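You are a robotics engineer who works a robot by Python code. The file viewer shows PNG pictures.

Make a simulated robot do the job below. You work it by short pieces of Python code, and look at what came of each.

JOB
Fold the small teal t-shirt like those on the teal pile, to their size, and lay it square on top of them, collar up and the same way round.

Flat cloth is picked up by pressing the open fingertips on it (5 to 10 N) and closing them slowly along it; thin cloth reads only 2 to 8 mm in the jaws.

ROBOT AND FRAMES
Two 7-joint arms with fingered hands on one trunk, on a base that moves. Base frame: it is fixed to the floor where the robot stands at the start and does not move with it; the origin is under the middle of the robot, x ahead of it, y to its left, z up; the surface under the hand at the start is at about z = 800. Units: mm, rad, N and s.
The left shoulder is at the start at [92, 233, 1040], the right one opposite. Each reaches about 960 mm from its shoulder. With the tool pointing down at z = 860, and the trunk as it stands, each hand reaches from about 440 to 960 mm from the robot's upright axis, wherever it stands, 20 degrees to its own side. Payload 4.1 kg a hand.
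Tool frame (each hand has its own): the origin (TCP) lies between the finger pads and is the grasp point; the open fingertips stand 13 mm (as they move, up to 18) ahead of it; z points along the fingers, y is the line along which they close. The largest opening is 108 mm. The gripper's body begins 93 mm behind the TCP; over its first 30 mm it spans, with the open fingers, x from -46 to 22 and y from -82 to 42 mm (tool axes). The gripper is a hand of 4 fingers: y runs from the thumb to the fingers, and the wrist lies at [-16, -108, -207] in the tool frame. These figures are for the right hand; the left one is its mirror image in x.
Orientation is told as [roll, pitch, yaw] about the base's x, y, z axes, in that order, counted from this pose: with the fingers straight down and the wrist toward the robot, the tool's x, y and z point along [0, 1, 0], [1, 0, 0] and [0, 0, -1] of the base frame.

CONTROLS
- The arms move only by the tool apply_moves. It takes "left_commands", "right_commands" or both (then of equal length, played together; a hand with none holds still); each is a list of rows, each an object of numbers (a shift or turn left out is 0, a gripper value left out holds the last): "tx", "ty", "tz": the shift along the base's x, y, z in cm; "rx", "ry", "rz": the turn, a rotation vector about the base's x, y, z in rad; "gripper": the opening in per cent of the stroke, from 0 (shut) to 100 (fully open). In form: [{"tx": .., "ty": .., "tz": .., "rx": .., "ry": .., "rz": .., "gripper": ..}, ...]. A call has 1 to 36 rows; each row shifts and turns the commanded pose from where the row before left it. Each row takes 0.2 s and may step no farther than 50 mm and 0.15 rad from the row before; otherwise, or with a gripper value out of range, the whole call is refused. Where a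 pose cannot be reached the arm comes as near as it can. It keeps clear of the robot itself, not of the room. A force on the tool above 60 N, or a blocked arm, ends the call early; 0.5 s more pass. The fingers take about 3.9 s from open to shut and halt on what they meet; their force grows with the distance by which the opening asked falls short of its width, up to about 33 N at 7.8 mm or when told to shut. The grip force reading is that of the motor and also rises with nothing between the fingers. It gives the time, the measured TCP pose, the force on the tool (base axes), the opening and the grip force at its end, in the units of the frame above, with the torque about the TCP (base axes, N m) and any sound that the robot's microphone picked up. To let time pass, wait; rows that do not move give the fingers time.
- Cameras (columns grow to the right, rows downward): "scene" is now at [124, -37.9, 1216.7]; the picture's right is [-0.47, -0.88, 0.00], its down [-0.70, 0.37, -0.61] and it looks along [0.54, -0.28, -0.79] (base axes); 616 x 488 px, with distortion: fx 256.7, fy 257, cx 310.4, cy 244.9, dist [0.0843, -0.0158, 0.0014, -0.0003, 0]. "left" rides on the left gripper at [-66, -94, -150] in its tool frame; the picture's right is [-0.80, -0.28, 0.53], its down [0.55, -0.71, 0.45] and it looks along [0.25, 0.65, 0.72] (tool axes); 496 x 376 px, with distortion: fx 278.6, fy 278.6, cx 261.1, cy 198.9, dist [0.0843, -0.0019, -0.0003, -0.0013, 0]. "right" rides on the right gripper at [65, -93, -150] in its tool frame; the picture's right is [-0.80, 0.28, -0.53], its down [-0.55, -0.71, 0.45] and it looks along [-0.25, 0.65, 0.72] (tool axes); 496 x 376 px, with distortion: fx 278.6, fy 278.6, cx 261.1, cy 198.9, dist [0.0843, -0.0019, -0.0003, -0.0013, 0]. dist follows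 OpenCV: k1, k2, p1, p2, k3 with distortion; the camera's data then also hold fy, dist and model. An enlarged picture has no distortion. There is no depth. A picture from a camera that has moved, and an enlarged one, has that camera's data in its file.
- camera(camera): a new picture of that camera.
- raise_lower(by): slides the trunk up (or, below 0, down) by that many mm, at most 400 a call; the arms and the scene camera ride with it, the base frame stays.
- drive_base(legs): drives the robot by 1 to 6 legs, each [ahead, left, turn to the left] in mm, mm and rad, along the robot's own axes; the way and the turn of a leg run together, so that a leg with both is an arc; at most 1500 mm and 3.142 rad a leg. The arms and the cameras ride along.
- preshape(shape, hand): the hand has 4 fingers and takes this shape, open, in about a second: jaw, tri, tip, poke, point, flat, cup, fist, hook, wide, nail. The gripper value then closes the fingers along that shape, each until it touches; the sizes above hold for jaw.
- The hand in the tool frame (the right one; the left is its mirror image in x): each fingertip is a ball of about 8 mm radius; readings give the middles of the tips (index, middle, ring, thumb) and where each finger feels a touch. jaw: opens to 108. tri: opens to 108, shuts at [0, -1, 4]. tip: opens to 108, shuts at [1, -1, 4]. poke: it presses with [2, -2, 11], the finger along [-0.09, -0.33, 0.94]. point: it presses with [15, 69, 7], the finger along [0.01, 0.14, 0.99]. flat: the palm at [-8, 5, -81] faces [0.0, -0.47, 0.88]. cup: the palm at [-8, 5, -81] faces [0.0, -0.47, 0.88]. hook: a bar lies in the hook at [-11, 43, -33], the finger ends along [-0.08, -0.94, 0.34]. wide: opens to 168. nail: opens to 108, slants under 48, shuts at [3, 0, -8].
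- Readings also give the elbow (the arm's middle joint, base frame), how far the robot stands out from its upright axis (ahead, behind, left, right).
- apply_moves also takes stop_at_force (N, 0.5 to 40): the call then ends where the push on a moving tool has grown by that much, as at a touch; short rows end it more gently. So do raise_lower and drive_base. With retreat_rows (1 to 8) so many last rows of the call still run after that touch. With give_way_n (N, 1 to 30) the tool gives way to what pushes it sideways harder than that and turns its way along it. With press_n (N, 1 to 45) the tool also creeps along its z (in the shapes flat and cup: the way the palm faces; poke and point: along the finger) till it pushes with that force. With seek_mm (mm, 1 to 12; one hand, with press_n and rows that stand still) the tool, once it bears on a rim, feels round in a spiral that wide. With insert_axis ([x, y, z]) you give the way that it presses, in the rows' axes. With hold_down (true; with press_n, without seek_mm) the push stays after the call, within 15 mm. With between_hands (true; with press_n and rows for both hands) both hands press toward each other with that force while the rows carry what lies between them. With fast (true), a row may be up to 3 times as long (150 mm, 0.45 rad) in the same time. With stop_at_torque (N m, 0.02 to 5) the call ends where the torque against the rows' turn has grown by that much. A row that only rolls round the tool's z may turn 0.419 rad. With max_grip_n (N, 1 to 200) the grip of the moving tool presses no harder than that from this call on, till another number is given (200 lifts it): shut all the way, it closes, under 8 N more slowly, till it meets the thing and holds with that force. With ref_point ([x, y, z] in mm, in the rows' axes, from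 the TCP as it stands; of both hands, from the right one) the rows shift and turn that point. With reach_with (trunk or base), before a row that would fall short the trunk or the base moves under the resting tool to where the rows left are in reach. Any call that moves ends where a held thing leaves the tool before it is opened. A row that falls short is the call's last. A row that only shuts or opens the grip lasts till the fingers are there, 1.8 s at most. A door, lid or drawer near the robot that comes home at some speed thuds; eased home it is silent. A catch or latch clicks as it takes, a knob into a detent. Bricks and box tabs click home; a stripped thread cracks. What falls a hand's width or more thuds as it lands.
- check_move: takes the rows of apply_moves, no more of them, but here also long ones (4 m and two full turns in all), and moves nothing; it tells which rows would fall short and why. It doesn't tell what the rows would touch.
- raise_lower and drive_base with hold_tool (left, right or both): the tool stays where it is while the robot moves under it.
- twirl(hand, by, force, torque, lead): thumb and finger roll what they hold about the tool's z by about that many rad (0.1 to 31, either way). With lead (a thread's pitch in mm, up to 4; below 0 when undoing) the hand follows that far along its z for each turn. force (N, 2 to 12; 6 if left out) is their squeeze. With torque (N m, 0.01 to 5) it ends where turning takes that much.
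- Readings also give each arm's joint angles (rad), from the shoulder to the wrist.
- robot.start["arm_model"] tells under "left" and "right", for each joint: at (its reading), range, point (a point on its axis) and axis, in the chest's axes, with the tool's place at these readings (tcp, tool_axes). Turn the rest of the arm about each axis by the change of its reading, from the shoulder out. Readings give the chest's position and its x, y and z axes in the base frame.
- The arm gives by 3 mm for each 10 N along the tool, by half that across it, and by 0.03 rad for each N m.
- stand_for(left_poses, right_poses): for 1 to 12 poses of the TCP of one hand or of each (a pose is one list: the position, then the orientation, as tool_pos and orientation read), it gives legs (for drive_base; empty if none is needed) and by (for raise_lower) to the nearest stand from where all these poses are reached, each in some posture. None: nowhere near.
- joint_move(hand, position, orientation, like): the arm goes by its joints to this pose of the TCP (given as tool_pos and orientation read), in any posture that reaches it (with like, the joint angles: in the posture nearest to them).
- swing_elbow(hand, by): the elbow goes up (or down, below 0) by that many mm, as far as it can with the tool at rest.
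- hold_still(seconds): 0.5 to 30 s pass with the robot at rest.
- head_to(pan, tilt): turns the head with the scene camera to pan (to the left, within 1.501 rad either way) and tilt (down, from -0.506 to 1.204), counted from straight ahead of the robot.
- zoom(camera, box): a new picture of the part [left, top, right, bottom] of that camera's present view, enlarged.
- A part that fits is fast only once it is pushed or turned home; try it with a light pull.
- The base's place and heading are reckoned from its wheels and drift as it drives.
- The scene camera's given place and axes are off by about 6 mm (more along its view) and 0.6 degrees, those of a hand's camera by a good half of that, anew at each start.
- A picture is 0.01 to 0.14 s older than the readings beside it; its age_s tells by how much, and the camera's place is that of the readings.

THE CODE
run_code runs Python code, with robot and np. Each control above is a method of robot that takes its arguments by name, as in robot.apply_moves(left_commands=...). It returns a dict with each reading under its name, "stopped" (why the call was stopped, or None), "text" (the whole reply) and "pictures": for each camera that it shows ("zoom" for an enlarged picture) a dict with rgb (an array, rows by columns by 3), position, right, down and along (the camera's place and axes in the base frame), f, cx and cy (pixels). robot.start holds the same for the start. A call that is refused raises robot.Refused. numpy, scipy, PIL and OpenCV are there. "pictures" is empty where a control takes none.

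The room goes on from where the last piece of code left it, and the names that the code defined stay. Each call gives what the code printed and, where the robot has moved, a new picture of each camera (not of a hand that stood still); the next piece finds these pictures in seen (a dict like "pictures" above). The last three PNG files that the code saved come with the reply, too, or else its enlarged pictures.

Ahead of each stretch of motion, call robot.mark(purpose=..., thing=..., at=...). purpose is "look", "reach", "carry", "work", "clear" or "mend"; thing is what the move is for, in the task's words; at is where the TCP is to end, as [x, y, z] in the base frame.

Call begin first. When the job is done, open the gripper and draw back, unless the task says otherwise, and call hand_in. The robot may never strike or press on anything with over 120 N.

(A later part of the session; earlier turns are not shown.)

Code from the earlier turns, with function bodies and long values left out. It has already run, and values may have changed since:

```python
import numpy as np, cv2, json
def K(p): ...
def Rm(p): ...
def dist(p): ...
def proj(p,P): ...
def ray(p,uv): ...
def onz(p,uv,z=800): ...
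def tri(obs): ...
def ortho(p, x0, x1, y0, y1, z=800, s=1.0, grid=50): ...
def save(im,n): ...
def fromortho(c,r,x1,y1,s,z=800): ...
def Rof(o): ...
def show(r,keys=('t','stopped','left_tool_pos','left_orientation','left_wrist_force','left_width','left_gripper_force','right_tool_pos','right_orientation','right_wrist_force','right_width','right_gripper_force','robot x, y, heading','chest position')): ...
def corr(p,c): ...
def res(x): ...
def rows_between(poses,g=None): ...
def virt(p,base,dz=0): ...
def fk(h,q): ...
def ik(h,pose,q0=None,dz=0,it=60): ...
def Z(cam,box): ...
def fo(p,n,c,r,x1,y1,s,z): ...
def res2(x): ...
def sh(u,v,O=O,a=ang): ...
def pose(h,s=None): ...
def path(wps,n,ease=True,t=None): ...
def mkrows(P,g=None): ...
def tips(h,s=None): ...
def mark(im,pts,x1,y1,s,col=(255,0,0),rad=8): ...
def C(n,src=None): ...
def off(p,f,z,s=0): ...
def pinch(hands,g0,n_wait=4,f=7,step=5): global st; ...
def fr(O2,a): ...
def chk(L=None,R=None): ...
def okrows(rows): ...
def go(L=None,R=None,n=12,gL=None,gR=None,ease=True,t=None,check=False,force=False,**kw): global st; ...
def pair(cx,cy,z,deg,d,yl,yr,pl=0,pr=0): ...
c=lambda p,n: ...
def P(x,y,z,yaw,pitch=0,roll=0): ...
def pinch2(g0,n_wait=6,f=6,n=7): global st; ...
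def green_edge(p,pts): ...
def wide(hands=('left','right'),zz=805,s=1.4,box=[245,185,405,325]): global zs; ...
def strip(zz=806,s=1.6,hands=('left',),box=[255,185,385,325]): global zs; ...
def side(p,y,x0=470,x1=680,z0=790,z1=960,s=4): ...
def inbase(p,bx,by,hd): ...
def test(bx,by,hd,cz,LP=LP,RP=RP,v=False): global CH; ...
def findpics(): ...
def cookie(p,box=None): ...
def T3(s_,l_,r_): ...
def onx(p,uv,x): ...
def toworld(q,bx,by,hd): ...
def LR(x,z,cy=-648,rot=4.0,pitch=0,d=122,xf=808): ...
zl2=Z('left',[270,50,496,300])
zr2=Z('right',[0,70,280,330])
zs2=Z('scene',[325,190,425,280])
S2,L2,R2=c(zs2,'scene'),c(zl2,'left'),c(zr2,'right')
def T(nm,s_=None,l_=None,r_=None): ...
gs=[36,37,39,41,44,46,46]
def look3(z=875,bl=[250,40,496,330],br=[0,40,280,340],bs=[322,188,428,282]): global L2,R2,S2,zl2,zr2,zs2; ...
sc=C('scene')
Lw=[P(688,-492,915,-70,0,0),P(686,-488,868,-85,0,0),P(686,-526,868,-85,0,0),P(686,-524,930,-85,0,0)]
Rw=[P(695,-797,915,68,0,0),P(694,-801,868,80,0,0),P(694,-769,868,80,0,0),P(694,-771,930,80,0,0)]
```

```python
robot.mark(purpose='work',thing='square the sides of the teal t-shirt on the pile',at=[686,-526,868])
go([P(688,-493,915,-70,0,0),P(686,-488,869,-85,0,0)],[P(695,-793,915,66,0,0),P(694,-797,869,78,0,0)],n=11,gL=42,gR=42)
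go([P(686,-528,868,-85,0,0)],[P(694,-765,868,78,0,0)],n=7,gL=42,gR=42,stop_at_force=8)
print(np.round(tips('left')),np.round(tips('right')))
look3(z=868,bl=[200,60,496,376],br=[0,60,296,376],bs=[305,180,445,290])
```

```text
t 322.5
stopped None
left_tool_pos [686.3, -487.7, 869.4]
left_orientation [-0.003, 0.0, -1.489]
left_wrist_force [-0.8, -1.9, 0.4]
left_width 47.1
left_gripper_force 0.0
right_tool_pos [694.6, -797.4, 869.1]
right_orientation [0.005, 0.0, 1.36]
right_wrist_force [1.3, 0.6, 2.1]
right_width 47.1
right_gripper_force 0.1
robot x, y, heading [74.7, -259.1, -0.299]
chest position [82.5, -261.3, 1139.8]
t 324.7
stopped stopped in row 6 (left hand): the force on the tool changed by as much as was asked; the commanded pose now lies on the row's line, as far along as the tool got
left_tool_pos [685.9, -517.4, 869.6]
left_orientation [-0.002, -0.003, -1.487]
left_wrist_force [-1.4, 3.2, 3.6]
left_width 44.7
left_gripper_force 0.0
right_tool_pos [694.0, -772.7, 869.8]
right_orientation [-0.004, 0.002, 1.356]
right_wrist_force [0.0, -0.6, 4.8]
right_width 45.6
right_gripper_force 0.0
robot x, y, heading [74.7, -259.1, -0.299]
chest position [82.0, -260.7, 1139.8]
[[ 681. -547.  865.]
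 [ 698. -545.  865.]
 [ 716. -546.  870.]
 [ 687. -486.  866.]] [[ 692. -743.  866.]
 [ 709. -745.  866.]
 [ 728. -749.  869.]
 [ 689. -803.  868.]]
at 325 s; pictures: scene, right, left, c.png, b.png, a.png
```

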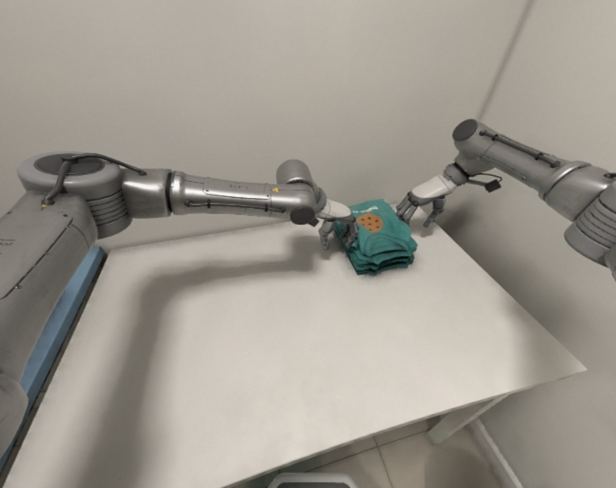

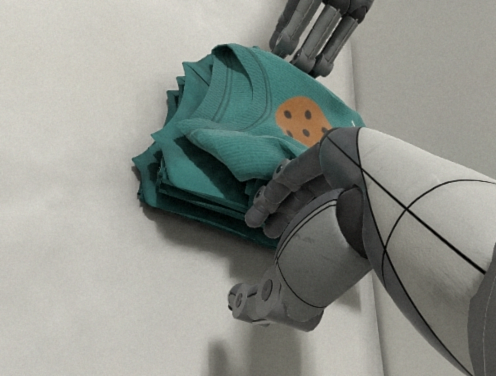

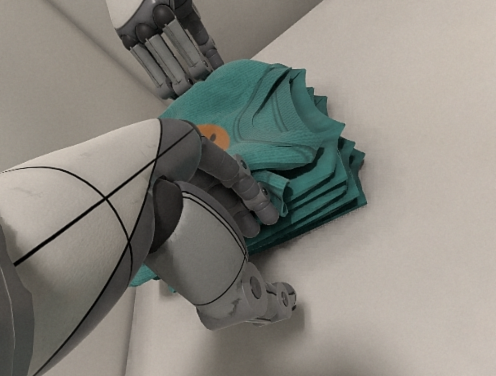

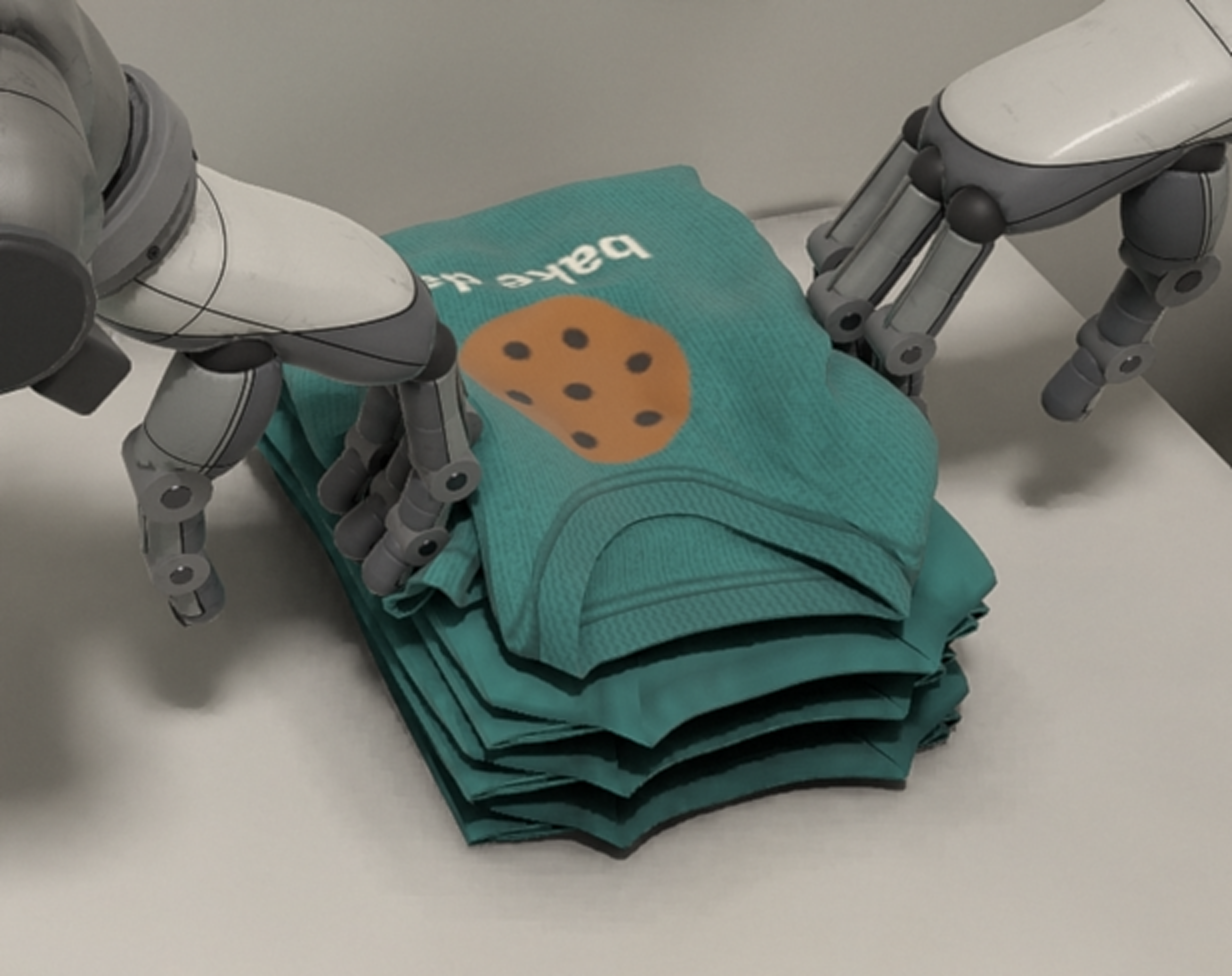

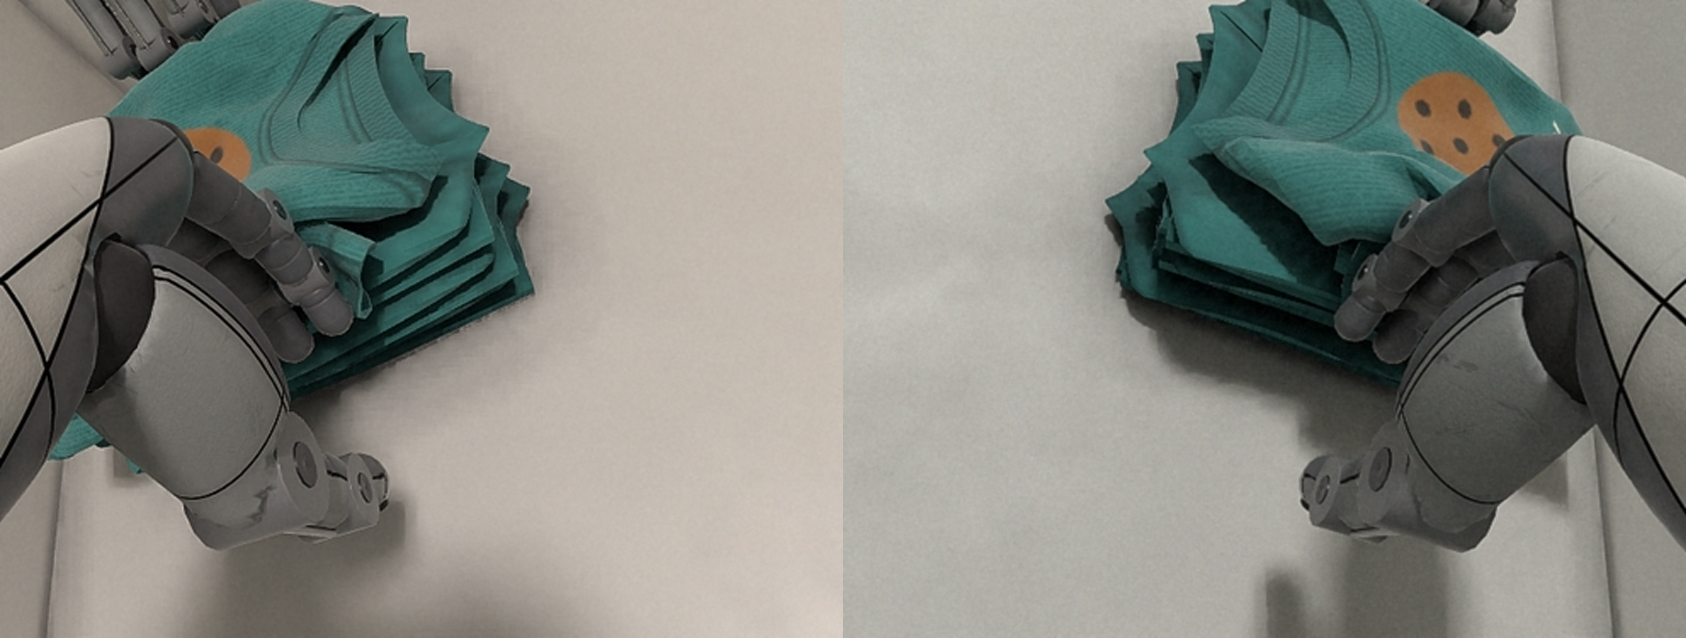

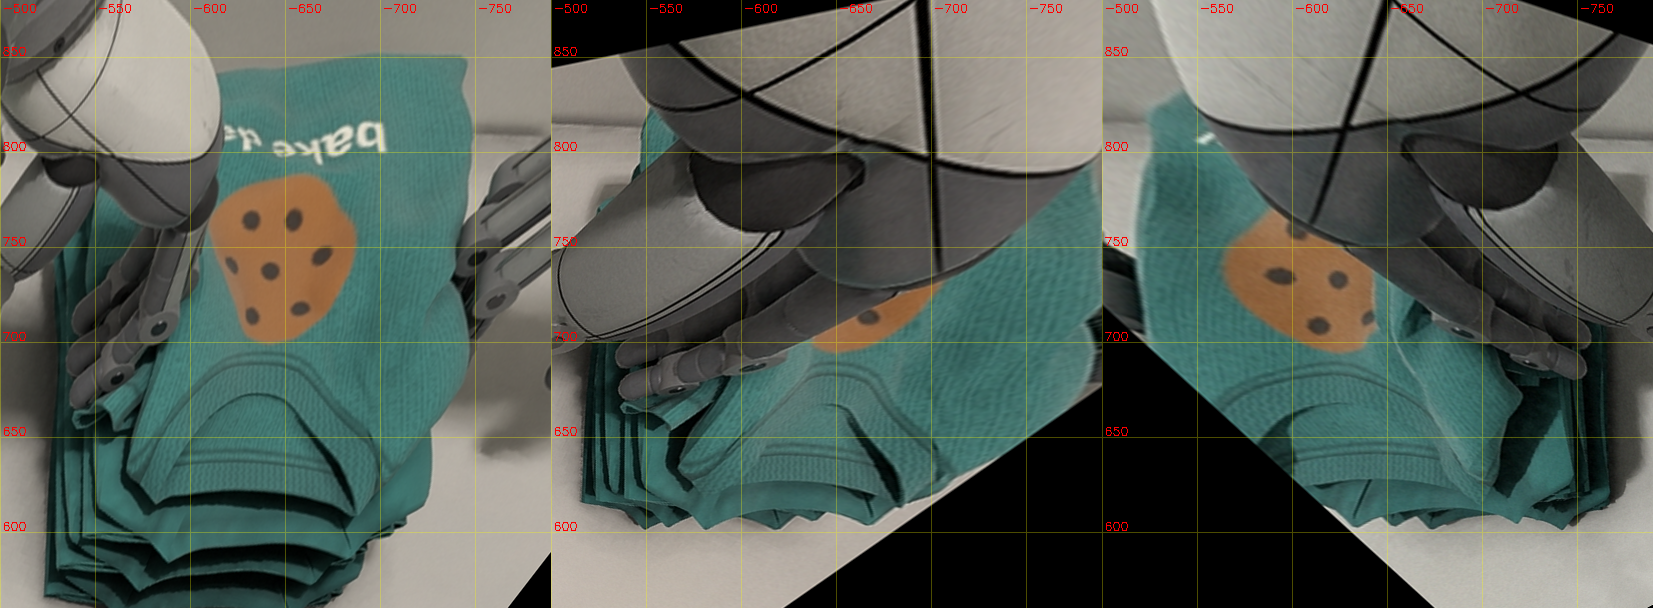

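```python
go([P(686,-520,874,-85,0,0),P(686,-526,875,-85,0,0)],[P(694,-771,874,78,0,0),P(694,-766,875,78,0,0)],n=4,gL=42,gR=42,ease=False,stop_at_force=10)
robot.mark(purpose='clear',thing='folded teal t-shirt on the pile',at=[640,-480,1000])
go([P(686,-519,890,-85,0,0),P(684,-508,930,-76,0,0),P(645,-485,1000,-36,0,0)],[P(694,-772,890,78,0,0),P(692,-779,930,70,0,0),P(645,-775,1000,34,0,0)],n=14,gL=60,gR=60)
look3(z=872,bl=[270,10,496,260],br=[0,30,270,290])
```

```text
t 326.0
stopped None
left_tool_pos [685.9, -526.6, 875.3]
left_orientation [0.002, 0.002, -1.478]
left_wrist_force [-2.0, 1.4, 1.5]
left_width 48.9
left_gripper_force 0.0
right_tool_pos [693.3, -766.7, 875.2]
right_orientation [-0.003, -0.002, 1.365]
right_wrist_force [-0.4, -4.0, 7.0]
right_width 45.0
right_gripper_force 0.1
robot x, y, heading [74.7, -259.2, -0.299]
chest position [81.8, -261.0, 1139.8]
t 329.5
stopped None
left_tool_pos [644.9, -485.2, 998.5]
left_orientation [0.0, 0.002, -0.632]
left_wrist_force [-0.3, -2.4, -0.9]
left_width 63.9
left_gripper_force 0.1
right_tool_pos [644.8, -774.5, 998.5]
right_orientation [0.005, 0.0, 0.592]
right_wrist_force [1.0, 0.8, 0.8]
right_width 64.2
right_gripper_force 0.0
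robot x, y, heading [74.7, -259.1, -0.299]
chest position [81.8, -261.6, 1140.0]
at 329 s; pictures: scene, right, left, c.png, b.png, a.png
```

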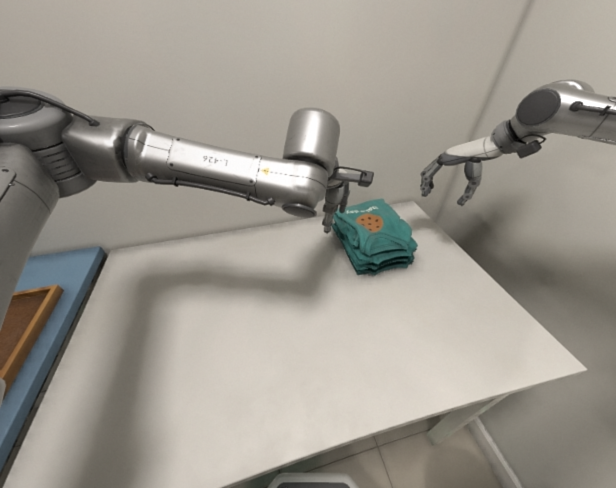

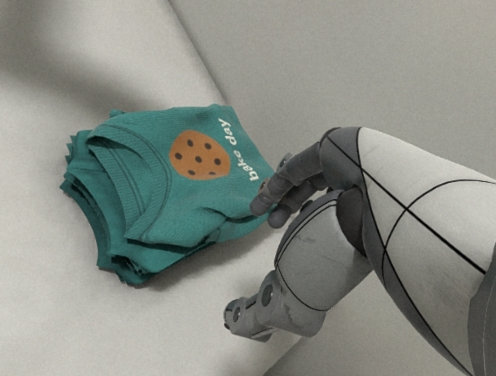

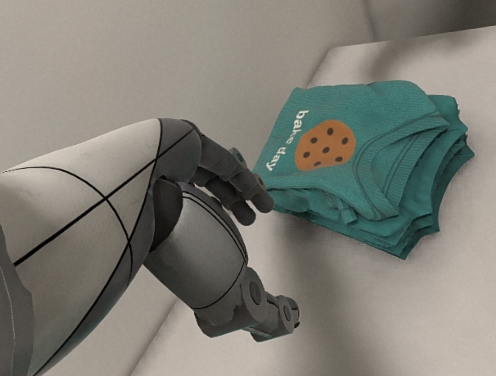

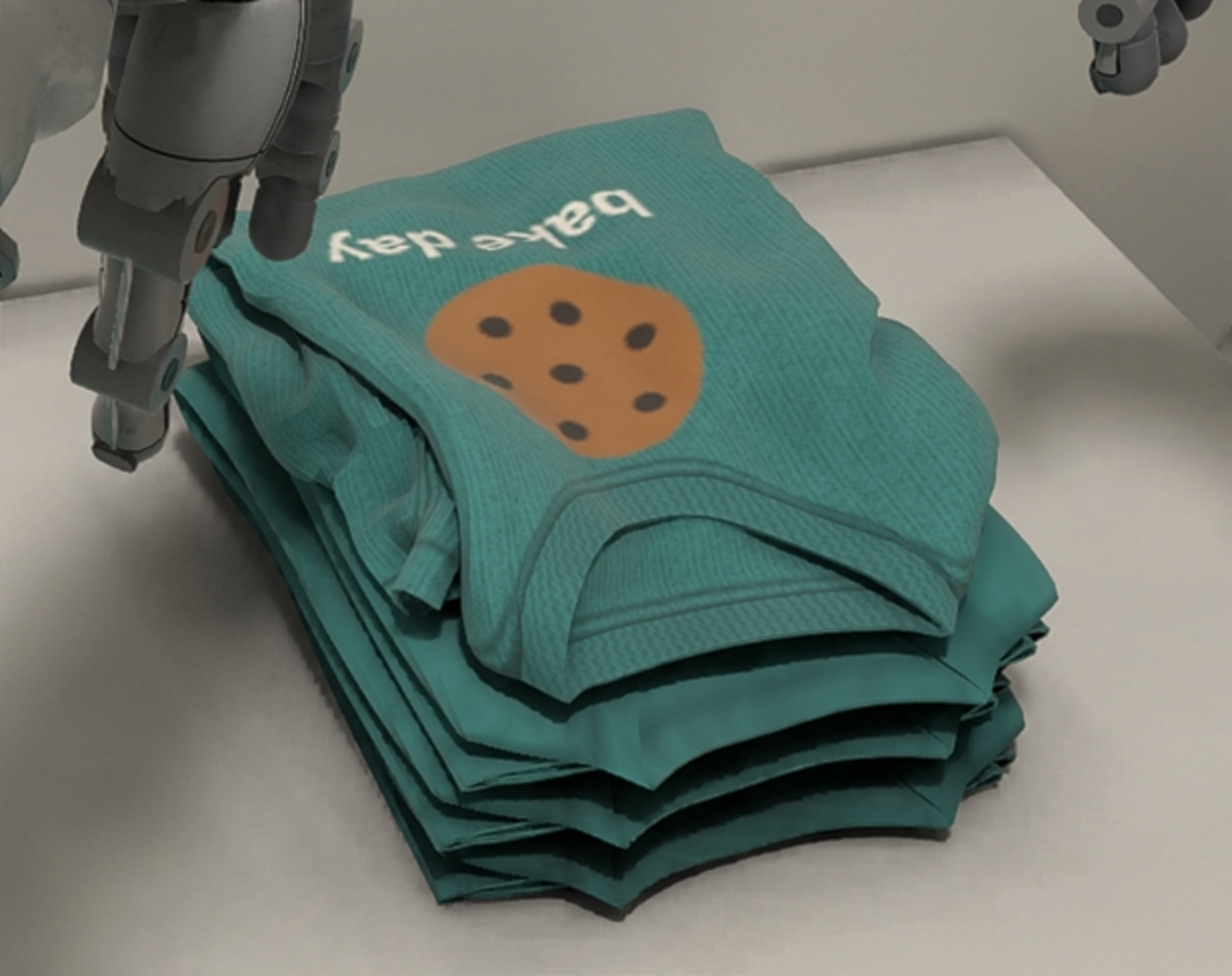

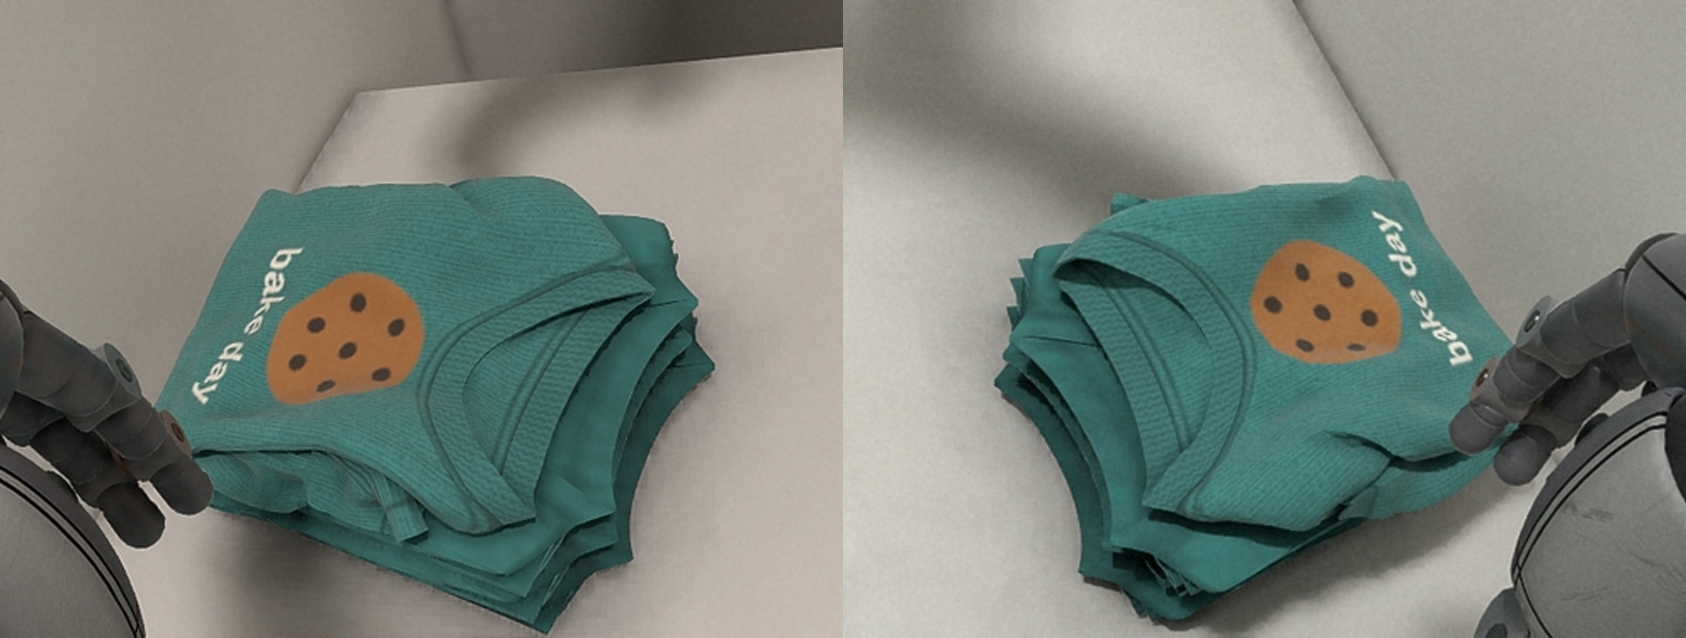

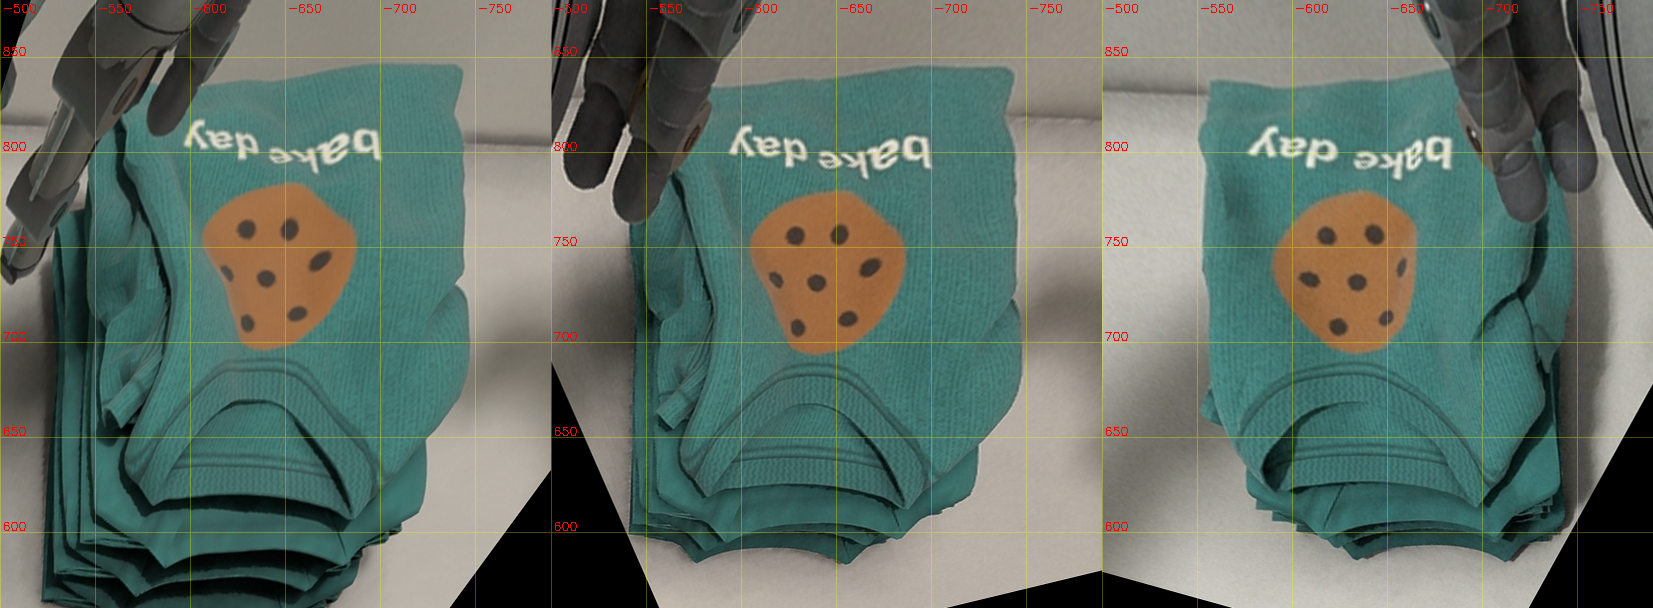

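```python
# plane-sweep stereo between scene and both hand cameras
def g(p,z):
    im=cv2.cvtColor(ortho(p,590,850,-770,-520,z=z,s=2,grid=0),cv2.COLOR_RGB2GRAY).astype(np.float32)
    im=cv2.GaussianBlur(im,(0,0),1.2); im=np.log(im+5); return im-cv2.GaussianBlur(im,(0,0),7)
zsw=np.arange(845,915,1.5); sc_=[]
for z in zsw:
    a_,b_,c_=g(S2,z),g(L2,z),g(R2,z)
    def ncc(u,v):
        f=lambda w: cv2.GaussianBlur(w,(0,0),10); return f(u*v)/np.sqrt(f(u*u)*f(v*v)+1e-9)
    sc_.append(ncc(a_,b_)+ncc(a_,c_)+ncc(b_,c_))
sc_=np.array(sc_); H=zsw[sc_.argmax(0)]; Q=sc_.max(0)
print('     ',list(range(-560,-741,-20)))
for x in range(830,609,-20):
    print(x,[ (int(H[(850-x)*2,(-520-y)*2]) if Q[(850-x)*2,(-520-y)*2]>1.2 else 0) for y in range(-560,-741,-20)])
def T2(nm,s_=None,l_=None,r_=None):
    o=[]
    if s_: o.append((S2,np.array(s_)/2))
    if l_: o.append((L2,np.array(l_)/1.7))
    if r_: o.append((R2,(np.array(r_)-[843,0])/1.7))
    X,e=tri(o); print(nm,np.round(X),np.round(np.abs(e).max(),1))
T2('chip c',(567,373),(347,350),(1322,313)); T2('fold R',(700,111),(268,190)); T2('tipL',(570,702),(534,519),(1056,275)); T2('tipR',(950,634),(654,293),(1143,503))
T2('hemL',(400,595),(402,538),(1113,197)); T2('left ridge',(420,410),(335,449)); T2('pile tipR',(988,701),(697,303),(1112,545)); T2('pile tipL',(651,787),(610,512),(1010,340)); T2('pile bottom L',(440,903),(547,632))
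```

```text
[-560, -580, -600, -620, -640, -660, -680, -700, -720, -740]
830 [0, 0, 0, 872, 872, 872, 879, 0, 0, 882]
810 [0, 0, 882, 882, 876, 878, 884, 0, 0, 876]
790 [0, 0, 885, 884, 879, 879, 885, 887, 887, 878]
770 [0, 0, 887, 885, 882, 881, 887, 887, 0, 881]
750 [0, 894, 881, 881, 879, 879, 0, 0, 894, 881]
730 [890, 890, 882, 879, 876, 879, 890, 0, 885, 884]
710 [893, 893, 0, 878, 876, 879, 0, 0, 0, 888]
690 [0, 0, 0, 878, 878, 881, 0, 900, 0, 878]
670 [0, 878, 890, 879, 875, 875, 872, 0, 909, 0]
650 [0, 885, 881, 863, 861, 867, 866, 872, 0, 851]
630 [848, 858, 860, 858, 858, 858, 866, 863, 876, 861]
610 [0, 0, 846, 0, 0, 0, 845, 0, 0, 0]
chip c [ 728. -637.  876.] 0.4
fold R [ 833. -735.  880.] 0.3
tipL [ 623. -585.  862.] 3.8
tipR [ 616. -694.  861.] 1.5
hemL [ 661. -556.  874.] 1.3
left ridge [ 685. -569.  914.] 4.5
pile tipR [ 603. -702.  846.] 1.2
pile tipL [ 602. -602.  845.] 1.2
pile bottom L [ 618. -557.  798.] 0.9
at 329 s; pictures: none, as the robot has not moved
```

```python
robot.mark(purpose='work',thing='pat the side edges of the teal t-shirt flat',at=[703,-584,886])
go([P(680,-555,965,-24,0,-0.03),P(703,-584,916,-14,0,-0.06)],[P(678,-728,965,24,0,0.03),P(700,-712,918,14,0,0.06)],n=9,gL=28,gR=28)
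go([P(703,-584,884,-14,0,-0.06)],[P(700,-712,884,14,0,0.06)],n=6,gL=28,gR=28,ease=False,stop_at_force=7)
print(np.round(tips('left')),np.round(tips('right')))
robot.mark(purpose='clear',thing='folded teal t-shirt on the pile',at=[600,-450,1020])
go([P(703,-584,915,-14,0,-0.06),P(680,-555,965,-22,0,-0.03),P(600,-450,1020,-38,0,0)],[P(700,-712,915,14,0,0.06),P(678,-728,965,20,0,0.03),P(590,-765,1020,28,0,0)],n=13,gL=[28,28,28,30,38,46,54,62,70,78,86,94,100],gR=[28,28,28,30,38,46,54,62,70,78,86,94,100])
look3(z=872,bl=[240,0,496,250],br=[40,30,310,290])
```

```text
t 331.7
stopped None
left_tool_pos [703.3, -584.1, 915.2]
left_orientation [-0.058, 0.002, -0.241]
left_wrist_force [-0.9, -2.3, 1.6]
left_width 29.1
left_gripper_force 0.2
right_tool_pos [700.3, -711.1, 918.5]
right_orientation [0.059, 0.002, 0.25]
right_wrist_force [-1.5, -0.1, 2.4]
right_width 28.8
right_gripper_force 0.0
robot x, y, heading [74.7, -259.1, -0.299]
chest position [82.2, -261.9, 1141.2]
t 333.5
stopped None
left_tool_pos [701.8, -584.3, 886.0]
left_orientation [-0.059, 0.0, -0.241]
left_wrist_force [-1.7, -0.6, 4.0]
left_width 31.8
left_gripper_force 0.0
right_tool_pos [700.1, -712.2, 886.3]
right_orientation [0.059, -0.002, 0.243]
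right_wrist_force [-1.9, -0.7, 5.9]
right_width 30.0
right_gripper_force 0.1
robot x, y, heading [74.7, -259.1, -0.299]
chest position [80.8, -261.3, 1141.0]
[[ 722. -599.  882.]
 [ 726. -581.  881.]
 [ 731. -563.  884.]
 [ 680. -578.  883.]] [[ 719. -698.  883.]
 [ 724. -716.  882.]
 [ 730. -734.  885.]
 [ 679. -718.  884.]]
t 336.9
stopped None
left_tool_pos [600.7, -449.8, 1018.6]
left_orientation [0.002, 0.0, -0.672]
left_wrist_force [0.7, -2.3, 1.9]
left_width 88.5
left_gripper_force 0.1
right_tool_pos [590.3, -765.3, 1016.8]
right_orientation [0.002, 0.002, 0.483]
right_wrist_force [0.4, 0.5, 0.8]
right_width 91.8
right_gripper_force 0.0
robot x, y, heading [74.7, -259.1, -0.299]
chest position [81.3, -261.4, 1138.4]
at 337 s; pictures: scene, right, left, c.png, b.png, a.png
```

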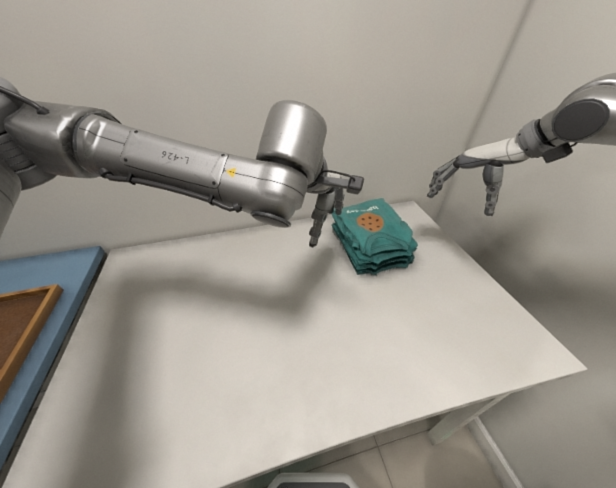

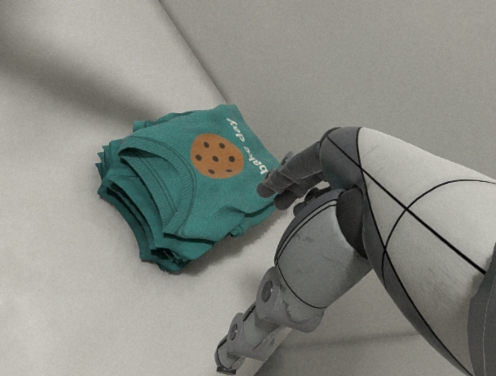

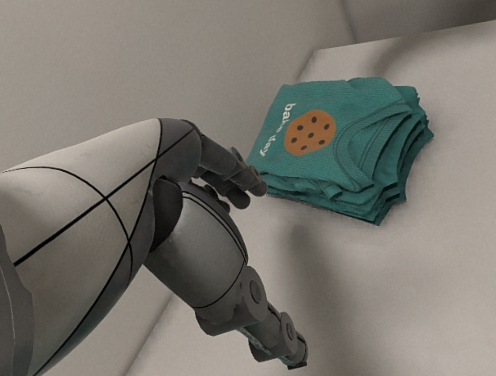

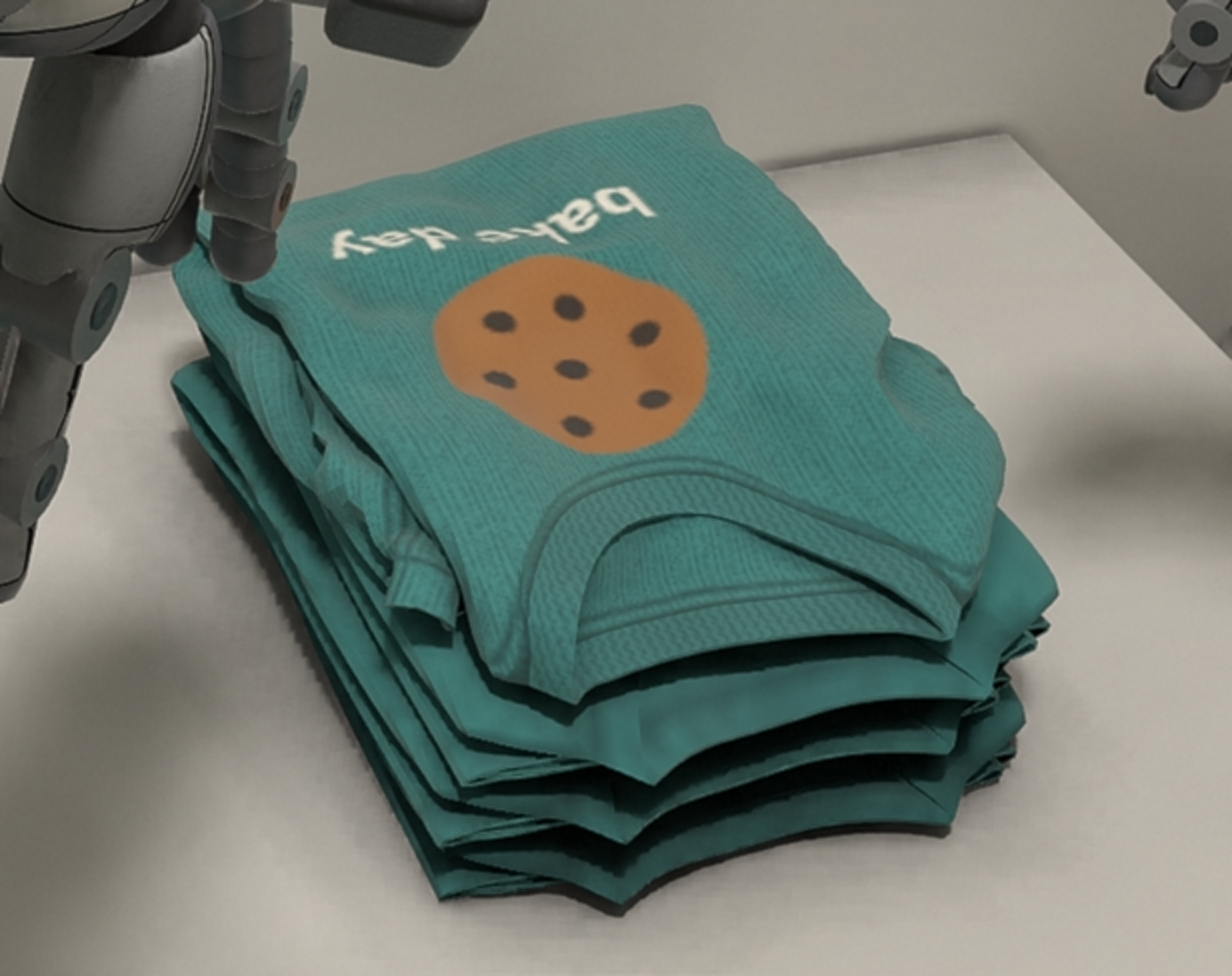

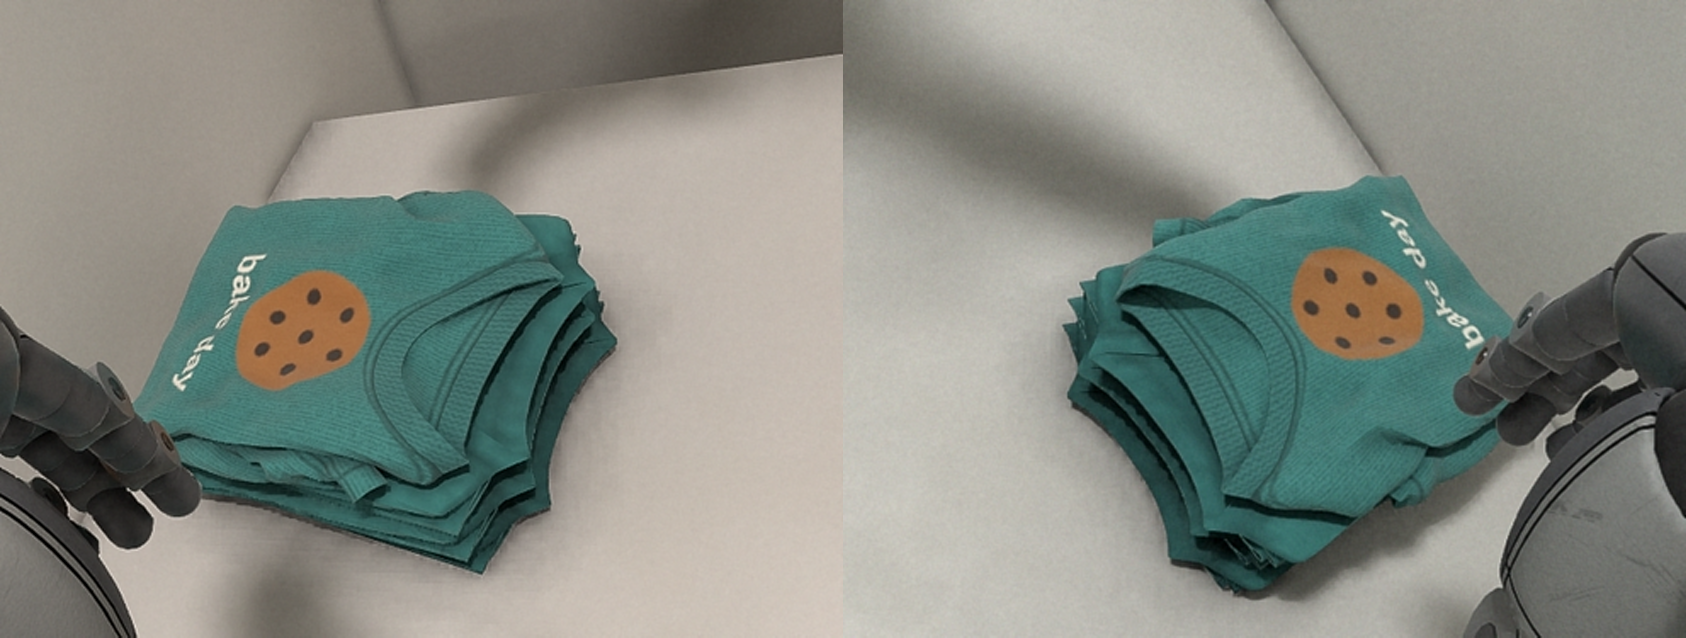

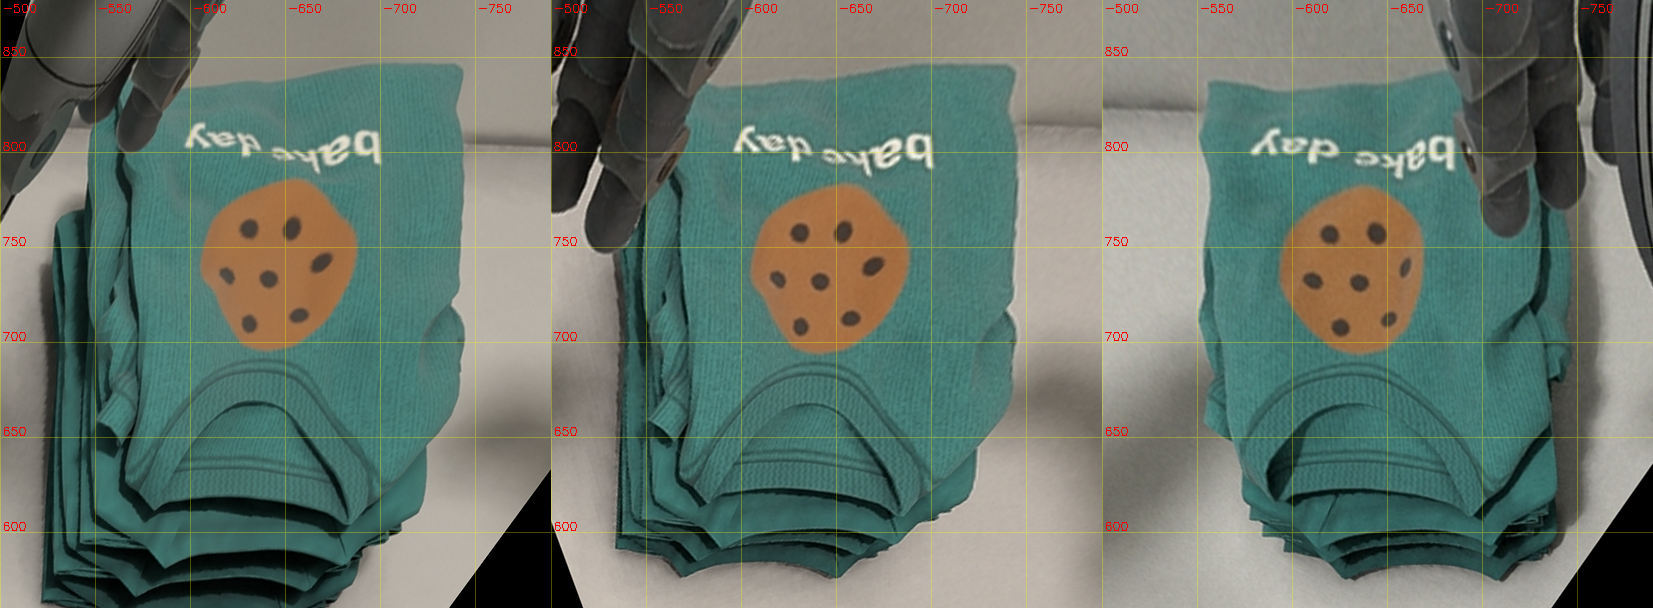

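```python
robot.mark(purpose='work',thing='slide the teal t-shirt square onto the pile',at=[714,-603,888])
oL=(-12,-0.03,-0.15); oR=(12,-0.04,0.15)
go([P(680,-550,975,-22,-0.01,-0.08),P(726,-600,915,*oL)],[P(675,-722,975,19,-0.01,0.08),P(726,-697,915,*oR)],n=11,gL=98,gR=98)
go([P(726,-600,887,*oL)],[P(726,-697,887,*oR)],n=5,gL=98,gR=98,ease=False,stop_at_force=6)
print(np.round(tips('left')),np.round(tips('right')))
st=robot.hold_still(seconds=0.5); show(st,('left_wrist_force','right_wrist_force'))
print([l for l in st['text'].split('\n') if 'touch' in l])
zs3=Z('scene',[322,188,428,282]); save(cv2.resize(zs3['rgb'],None,fx=2,fy=2,interpolation=cv2.INTER_CUBIC),'c.png')
```

```text
t 339.9
stopped None
left_tool_pos [725.9, -600.1, 914.7]
left_orientation [-0.155, -0.028, -0.209]
left_wrist_force [-1.2, 0.0, 0.9]
left_width 103.8
left_gripper_force 0.1
right_tool_pos [725.7, -696.9, 915.2]
right_orientation [0.15, -0.037, 0.216]
right_wrist_force [0.4, -2.4, 0.1]
right_width 107.4
right_gripper_force 0.1
robot x, y, heading [74.7, -259.1, -0.299]
chest position [82.3, -262.0, 1138.4]
t 341.9
stopped None
left_tool_pos [726.0, -599.9, 887.5]
left_orientation [-0.147, -0.028, -0.209]
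left_wrist_force [-0.2, -0.2, 2.2]
left_width 103.5
left_gripper_force 0.2
right_tool_pos [726.3, -696.8, 887.9]
right_orientation [0.145, -0.044, 0.208]
right_wrist_force [0.5, 0.1, 1.9]
right_width 107.4
right_gripper_force 0.0
robot x, y, heading [74.7, -259.1, -0.299]
chest position [81.9, -261.9, 1138.4]
[[ 781. -622.  885.]
 [ 787. -603.  884.]
 [ 792. -586.  885.]
 [ 668. -581.  883.]] [[ 782. -675.  887.]
 [ 788. -693.  886.]
 [ 792. -711.  886.]
 [ 669. -716.  882.]]
left_wrist_force [-0.5, -1.3, 0.9]
right_wrist_force [0.3, 0.2, 1.8]
[]
at 343 s; pictures: scene, right, left, c.png
```

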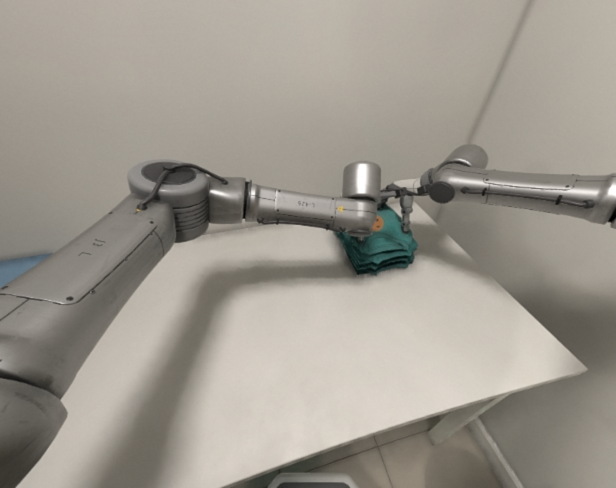

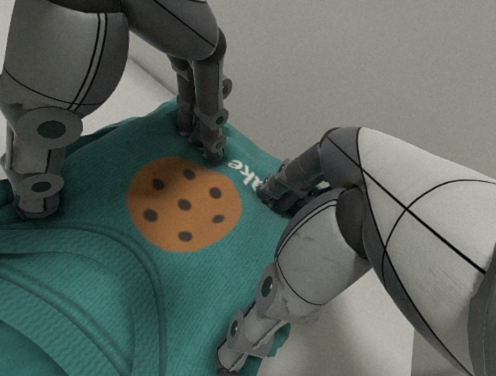

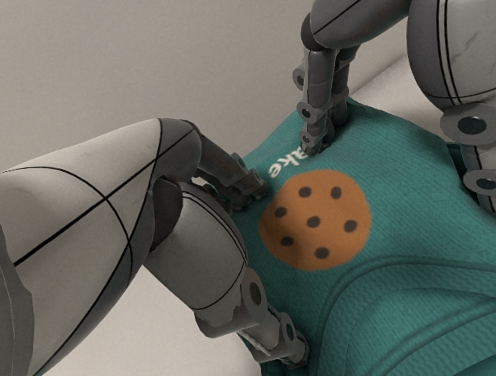

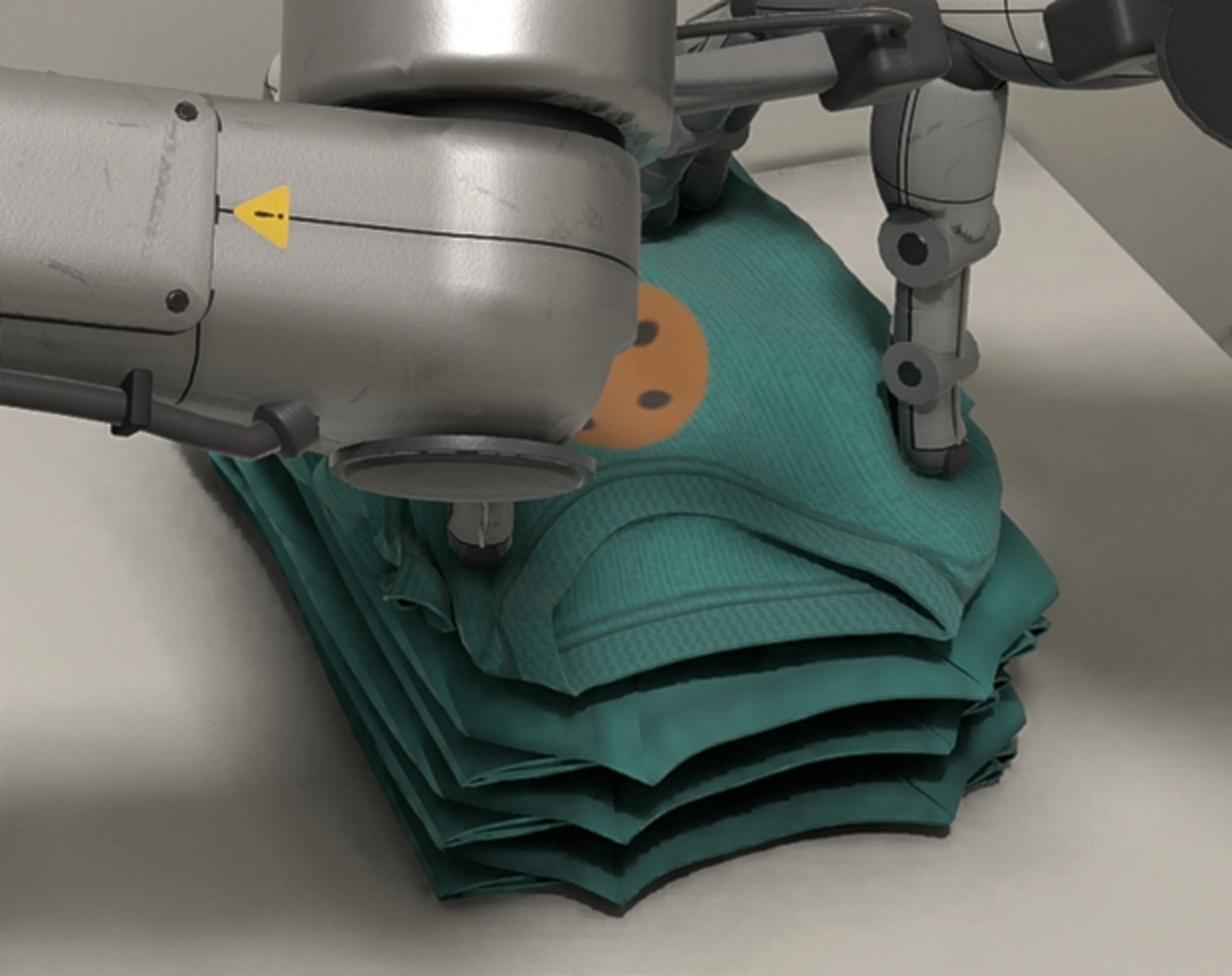

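```python
go([P(725,-600,885,*oL),P(712,-603,885,*oL)],[P(725,-697,885,*oR),P(712,-700,885,*oR)],n=6,gL=98,gR=98,ease=False)
zs3=Z('scene',[322,188,428,282]); save(cv2.resize(zs3['rgb'],None,fx=2,fy=2,interpolation=cv2.INTER_CUBIC),'c.png')
```

```text
t 344.6
stopped None
left_tool_pos [712.1, -602.6, 884.8]
left_orientation [-0.154, -0.037, -0.208]
left_wrist_force [1.9, -0.3, 0.3]
left_width 101.7
left_gripper_force 0.1
right_tool_pos [712.2, -699.6, 884.9]
right_orientation [0.15, -0.038, 0.208]
right_wrist_force [1.4, 0.9, 0.7]
right_width 108.0
right_gripper_force 2.3
robot x, y, heading [74.7, -259.1, -0.299]
chest position [82.1, -261.8, 1138.5]
at 345 s; pictures: scene, right, left, c.png
```

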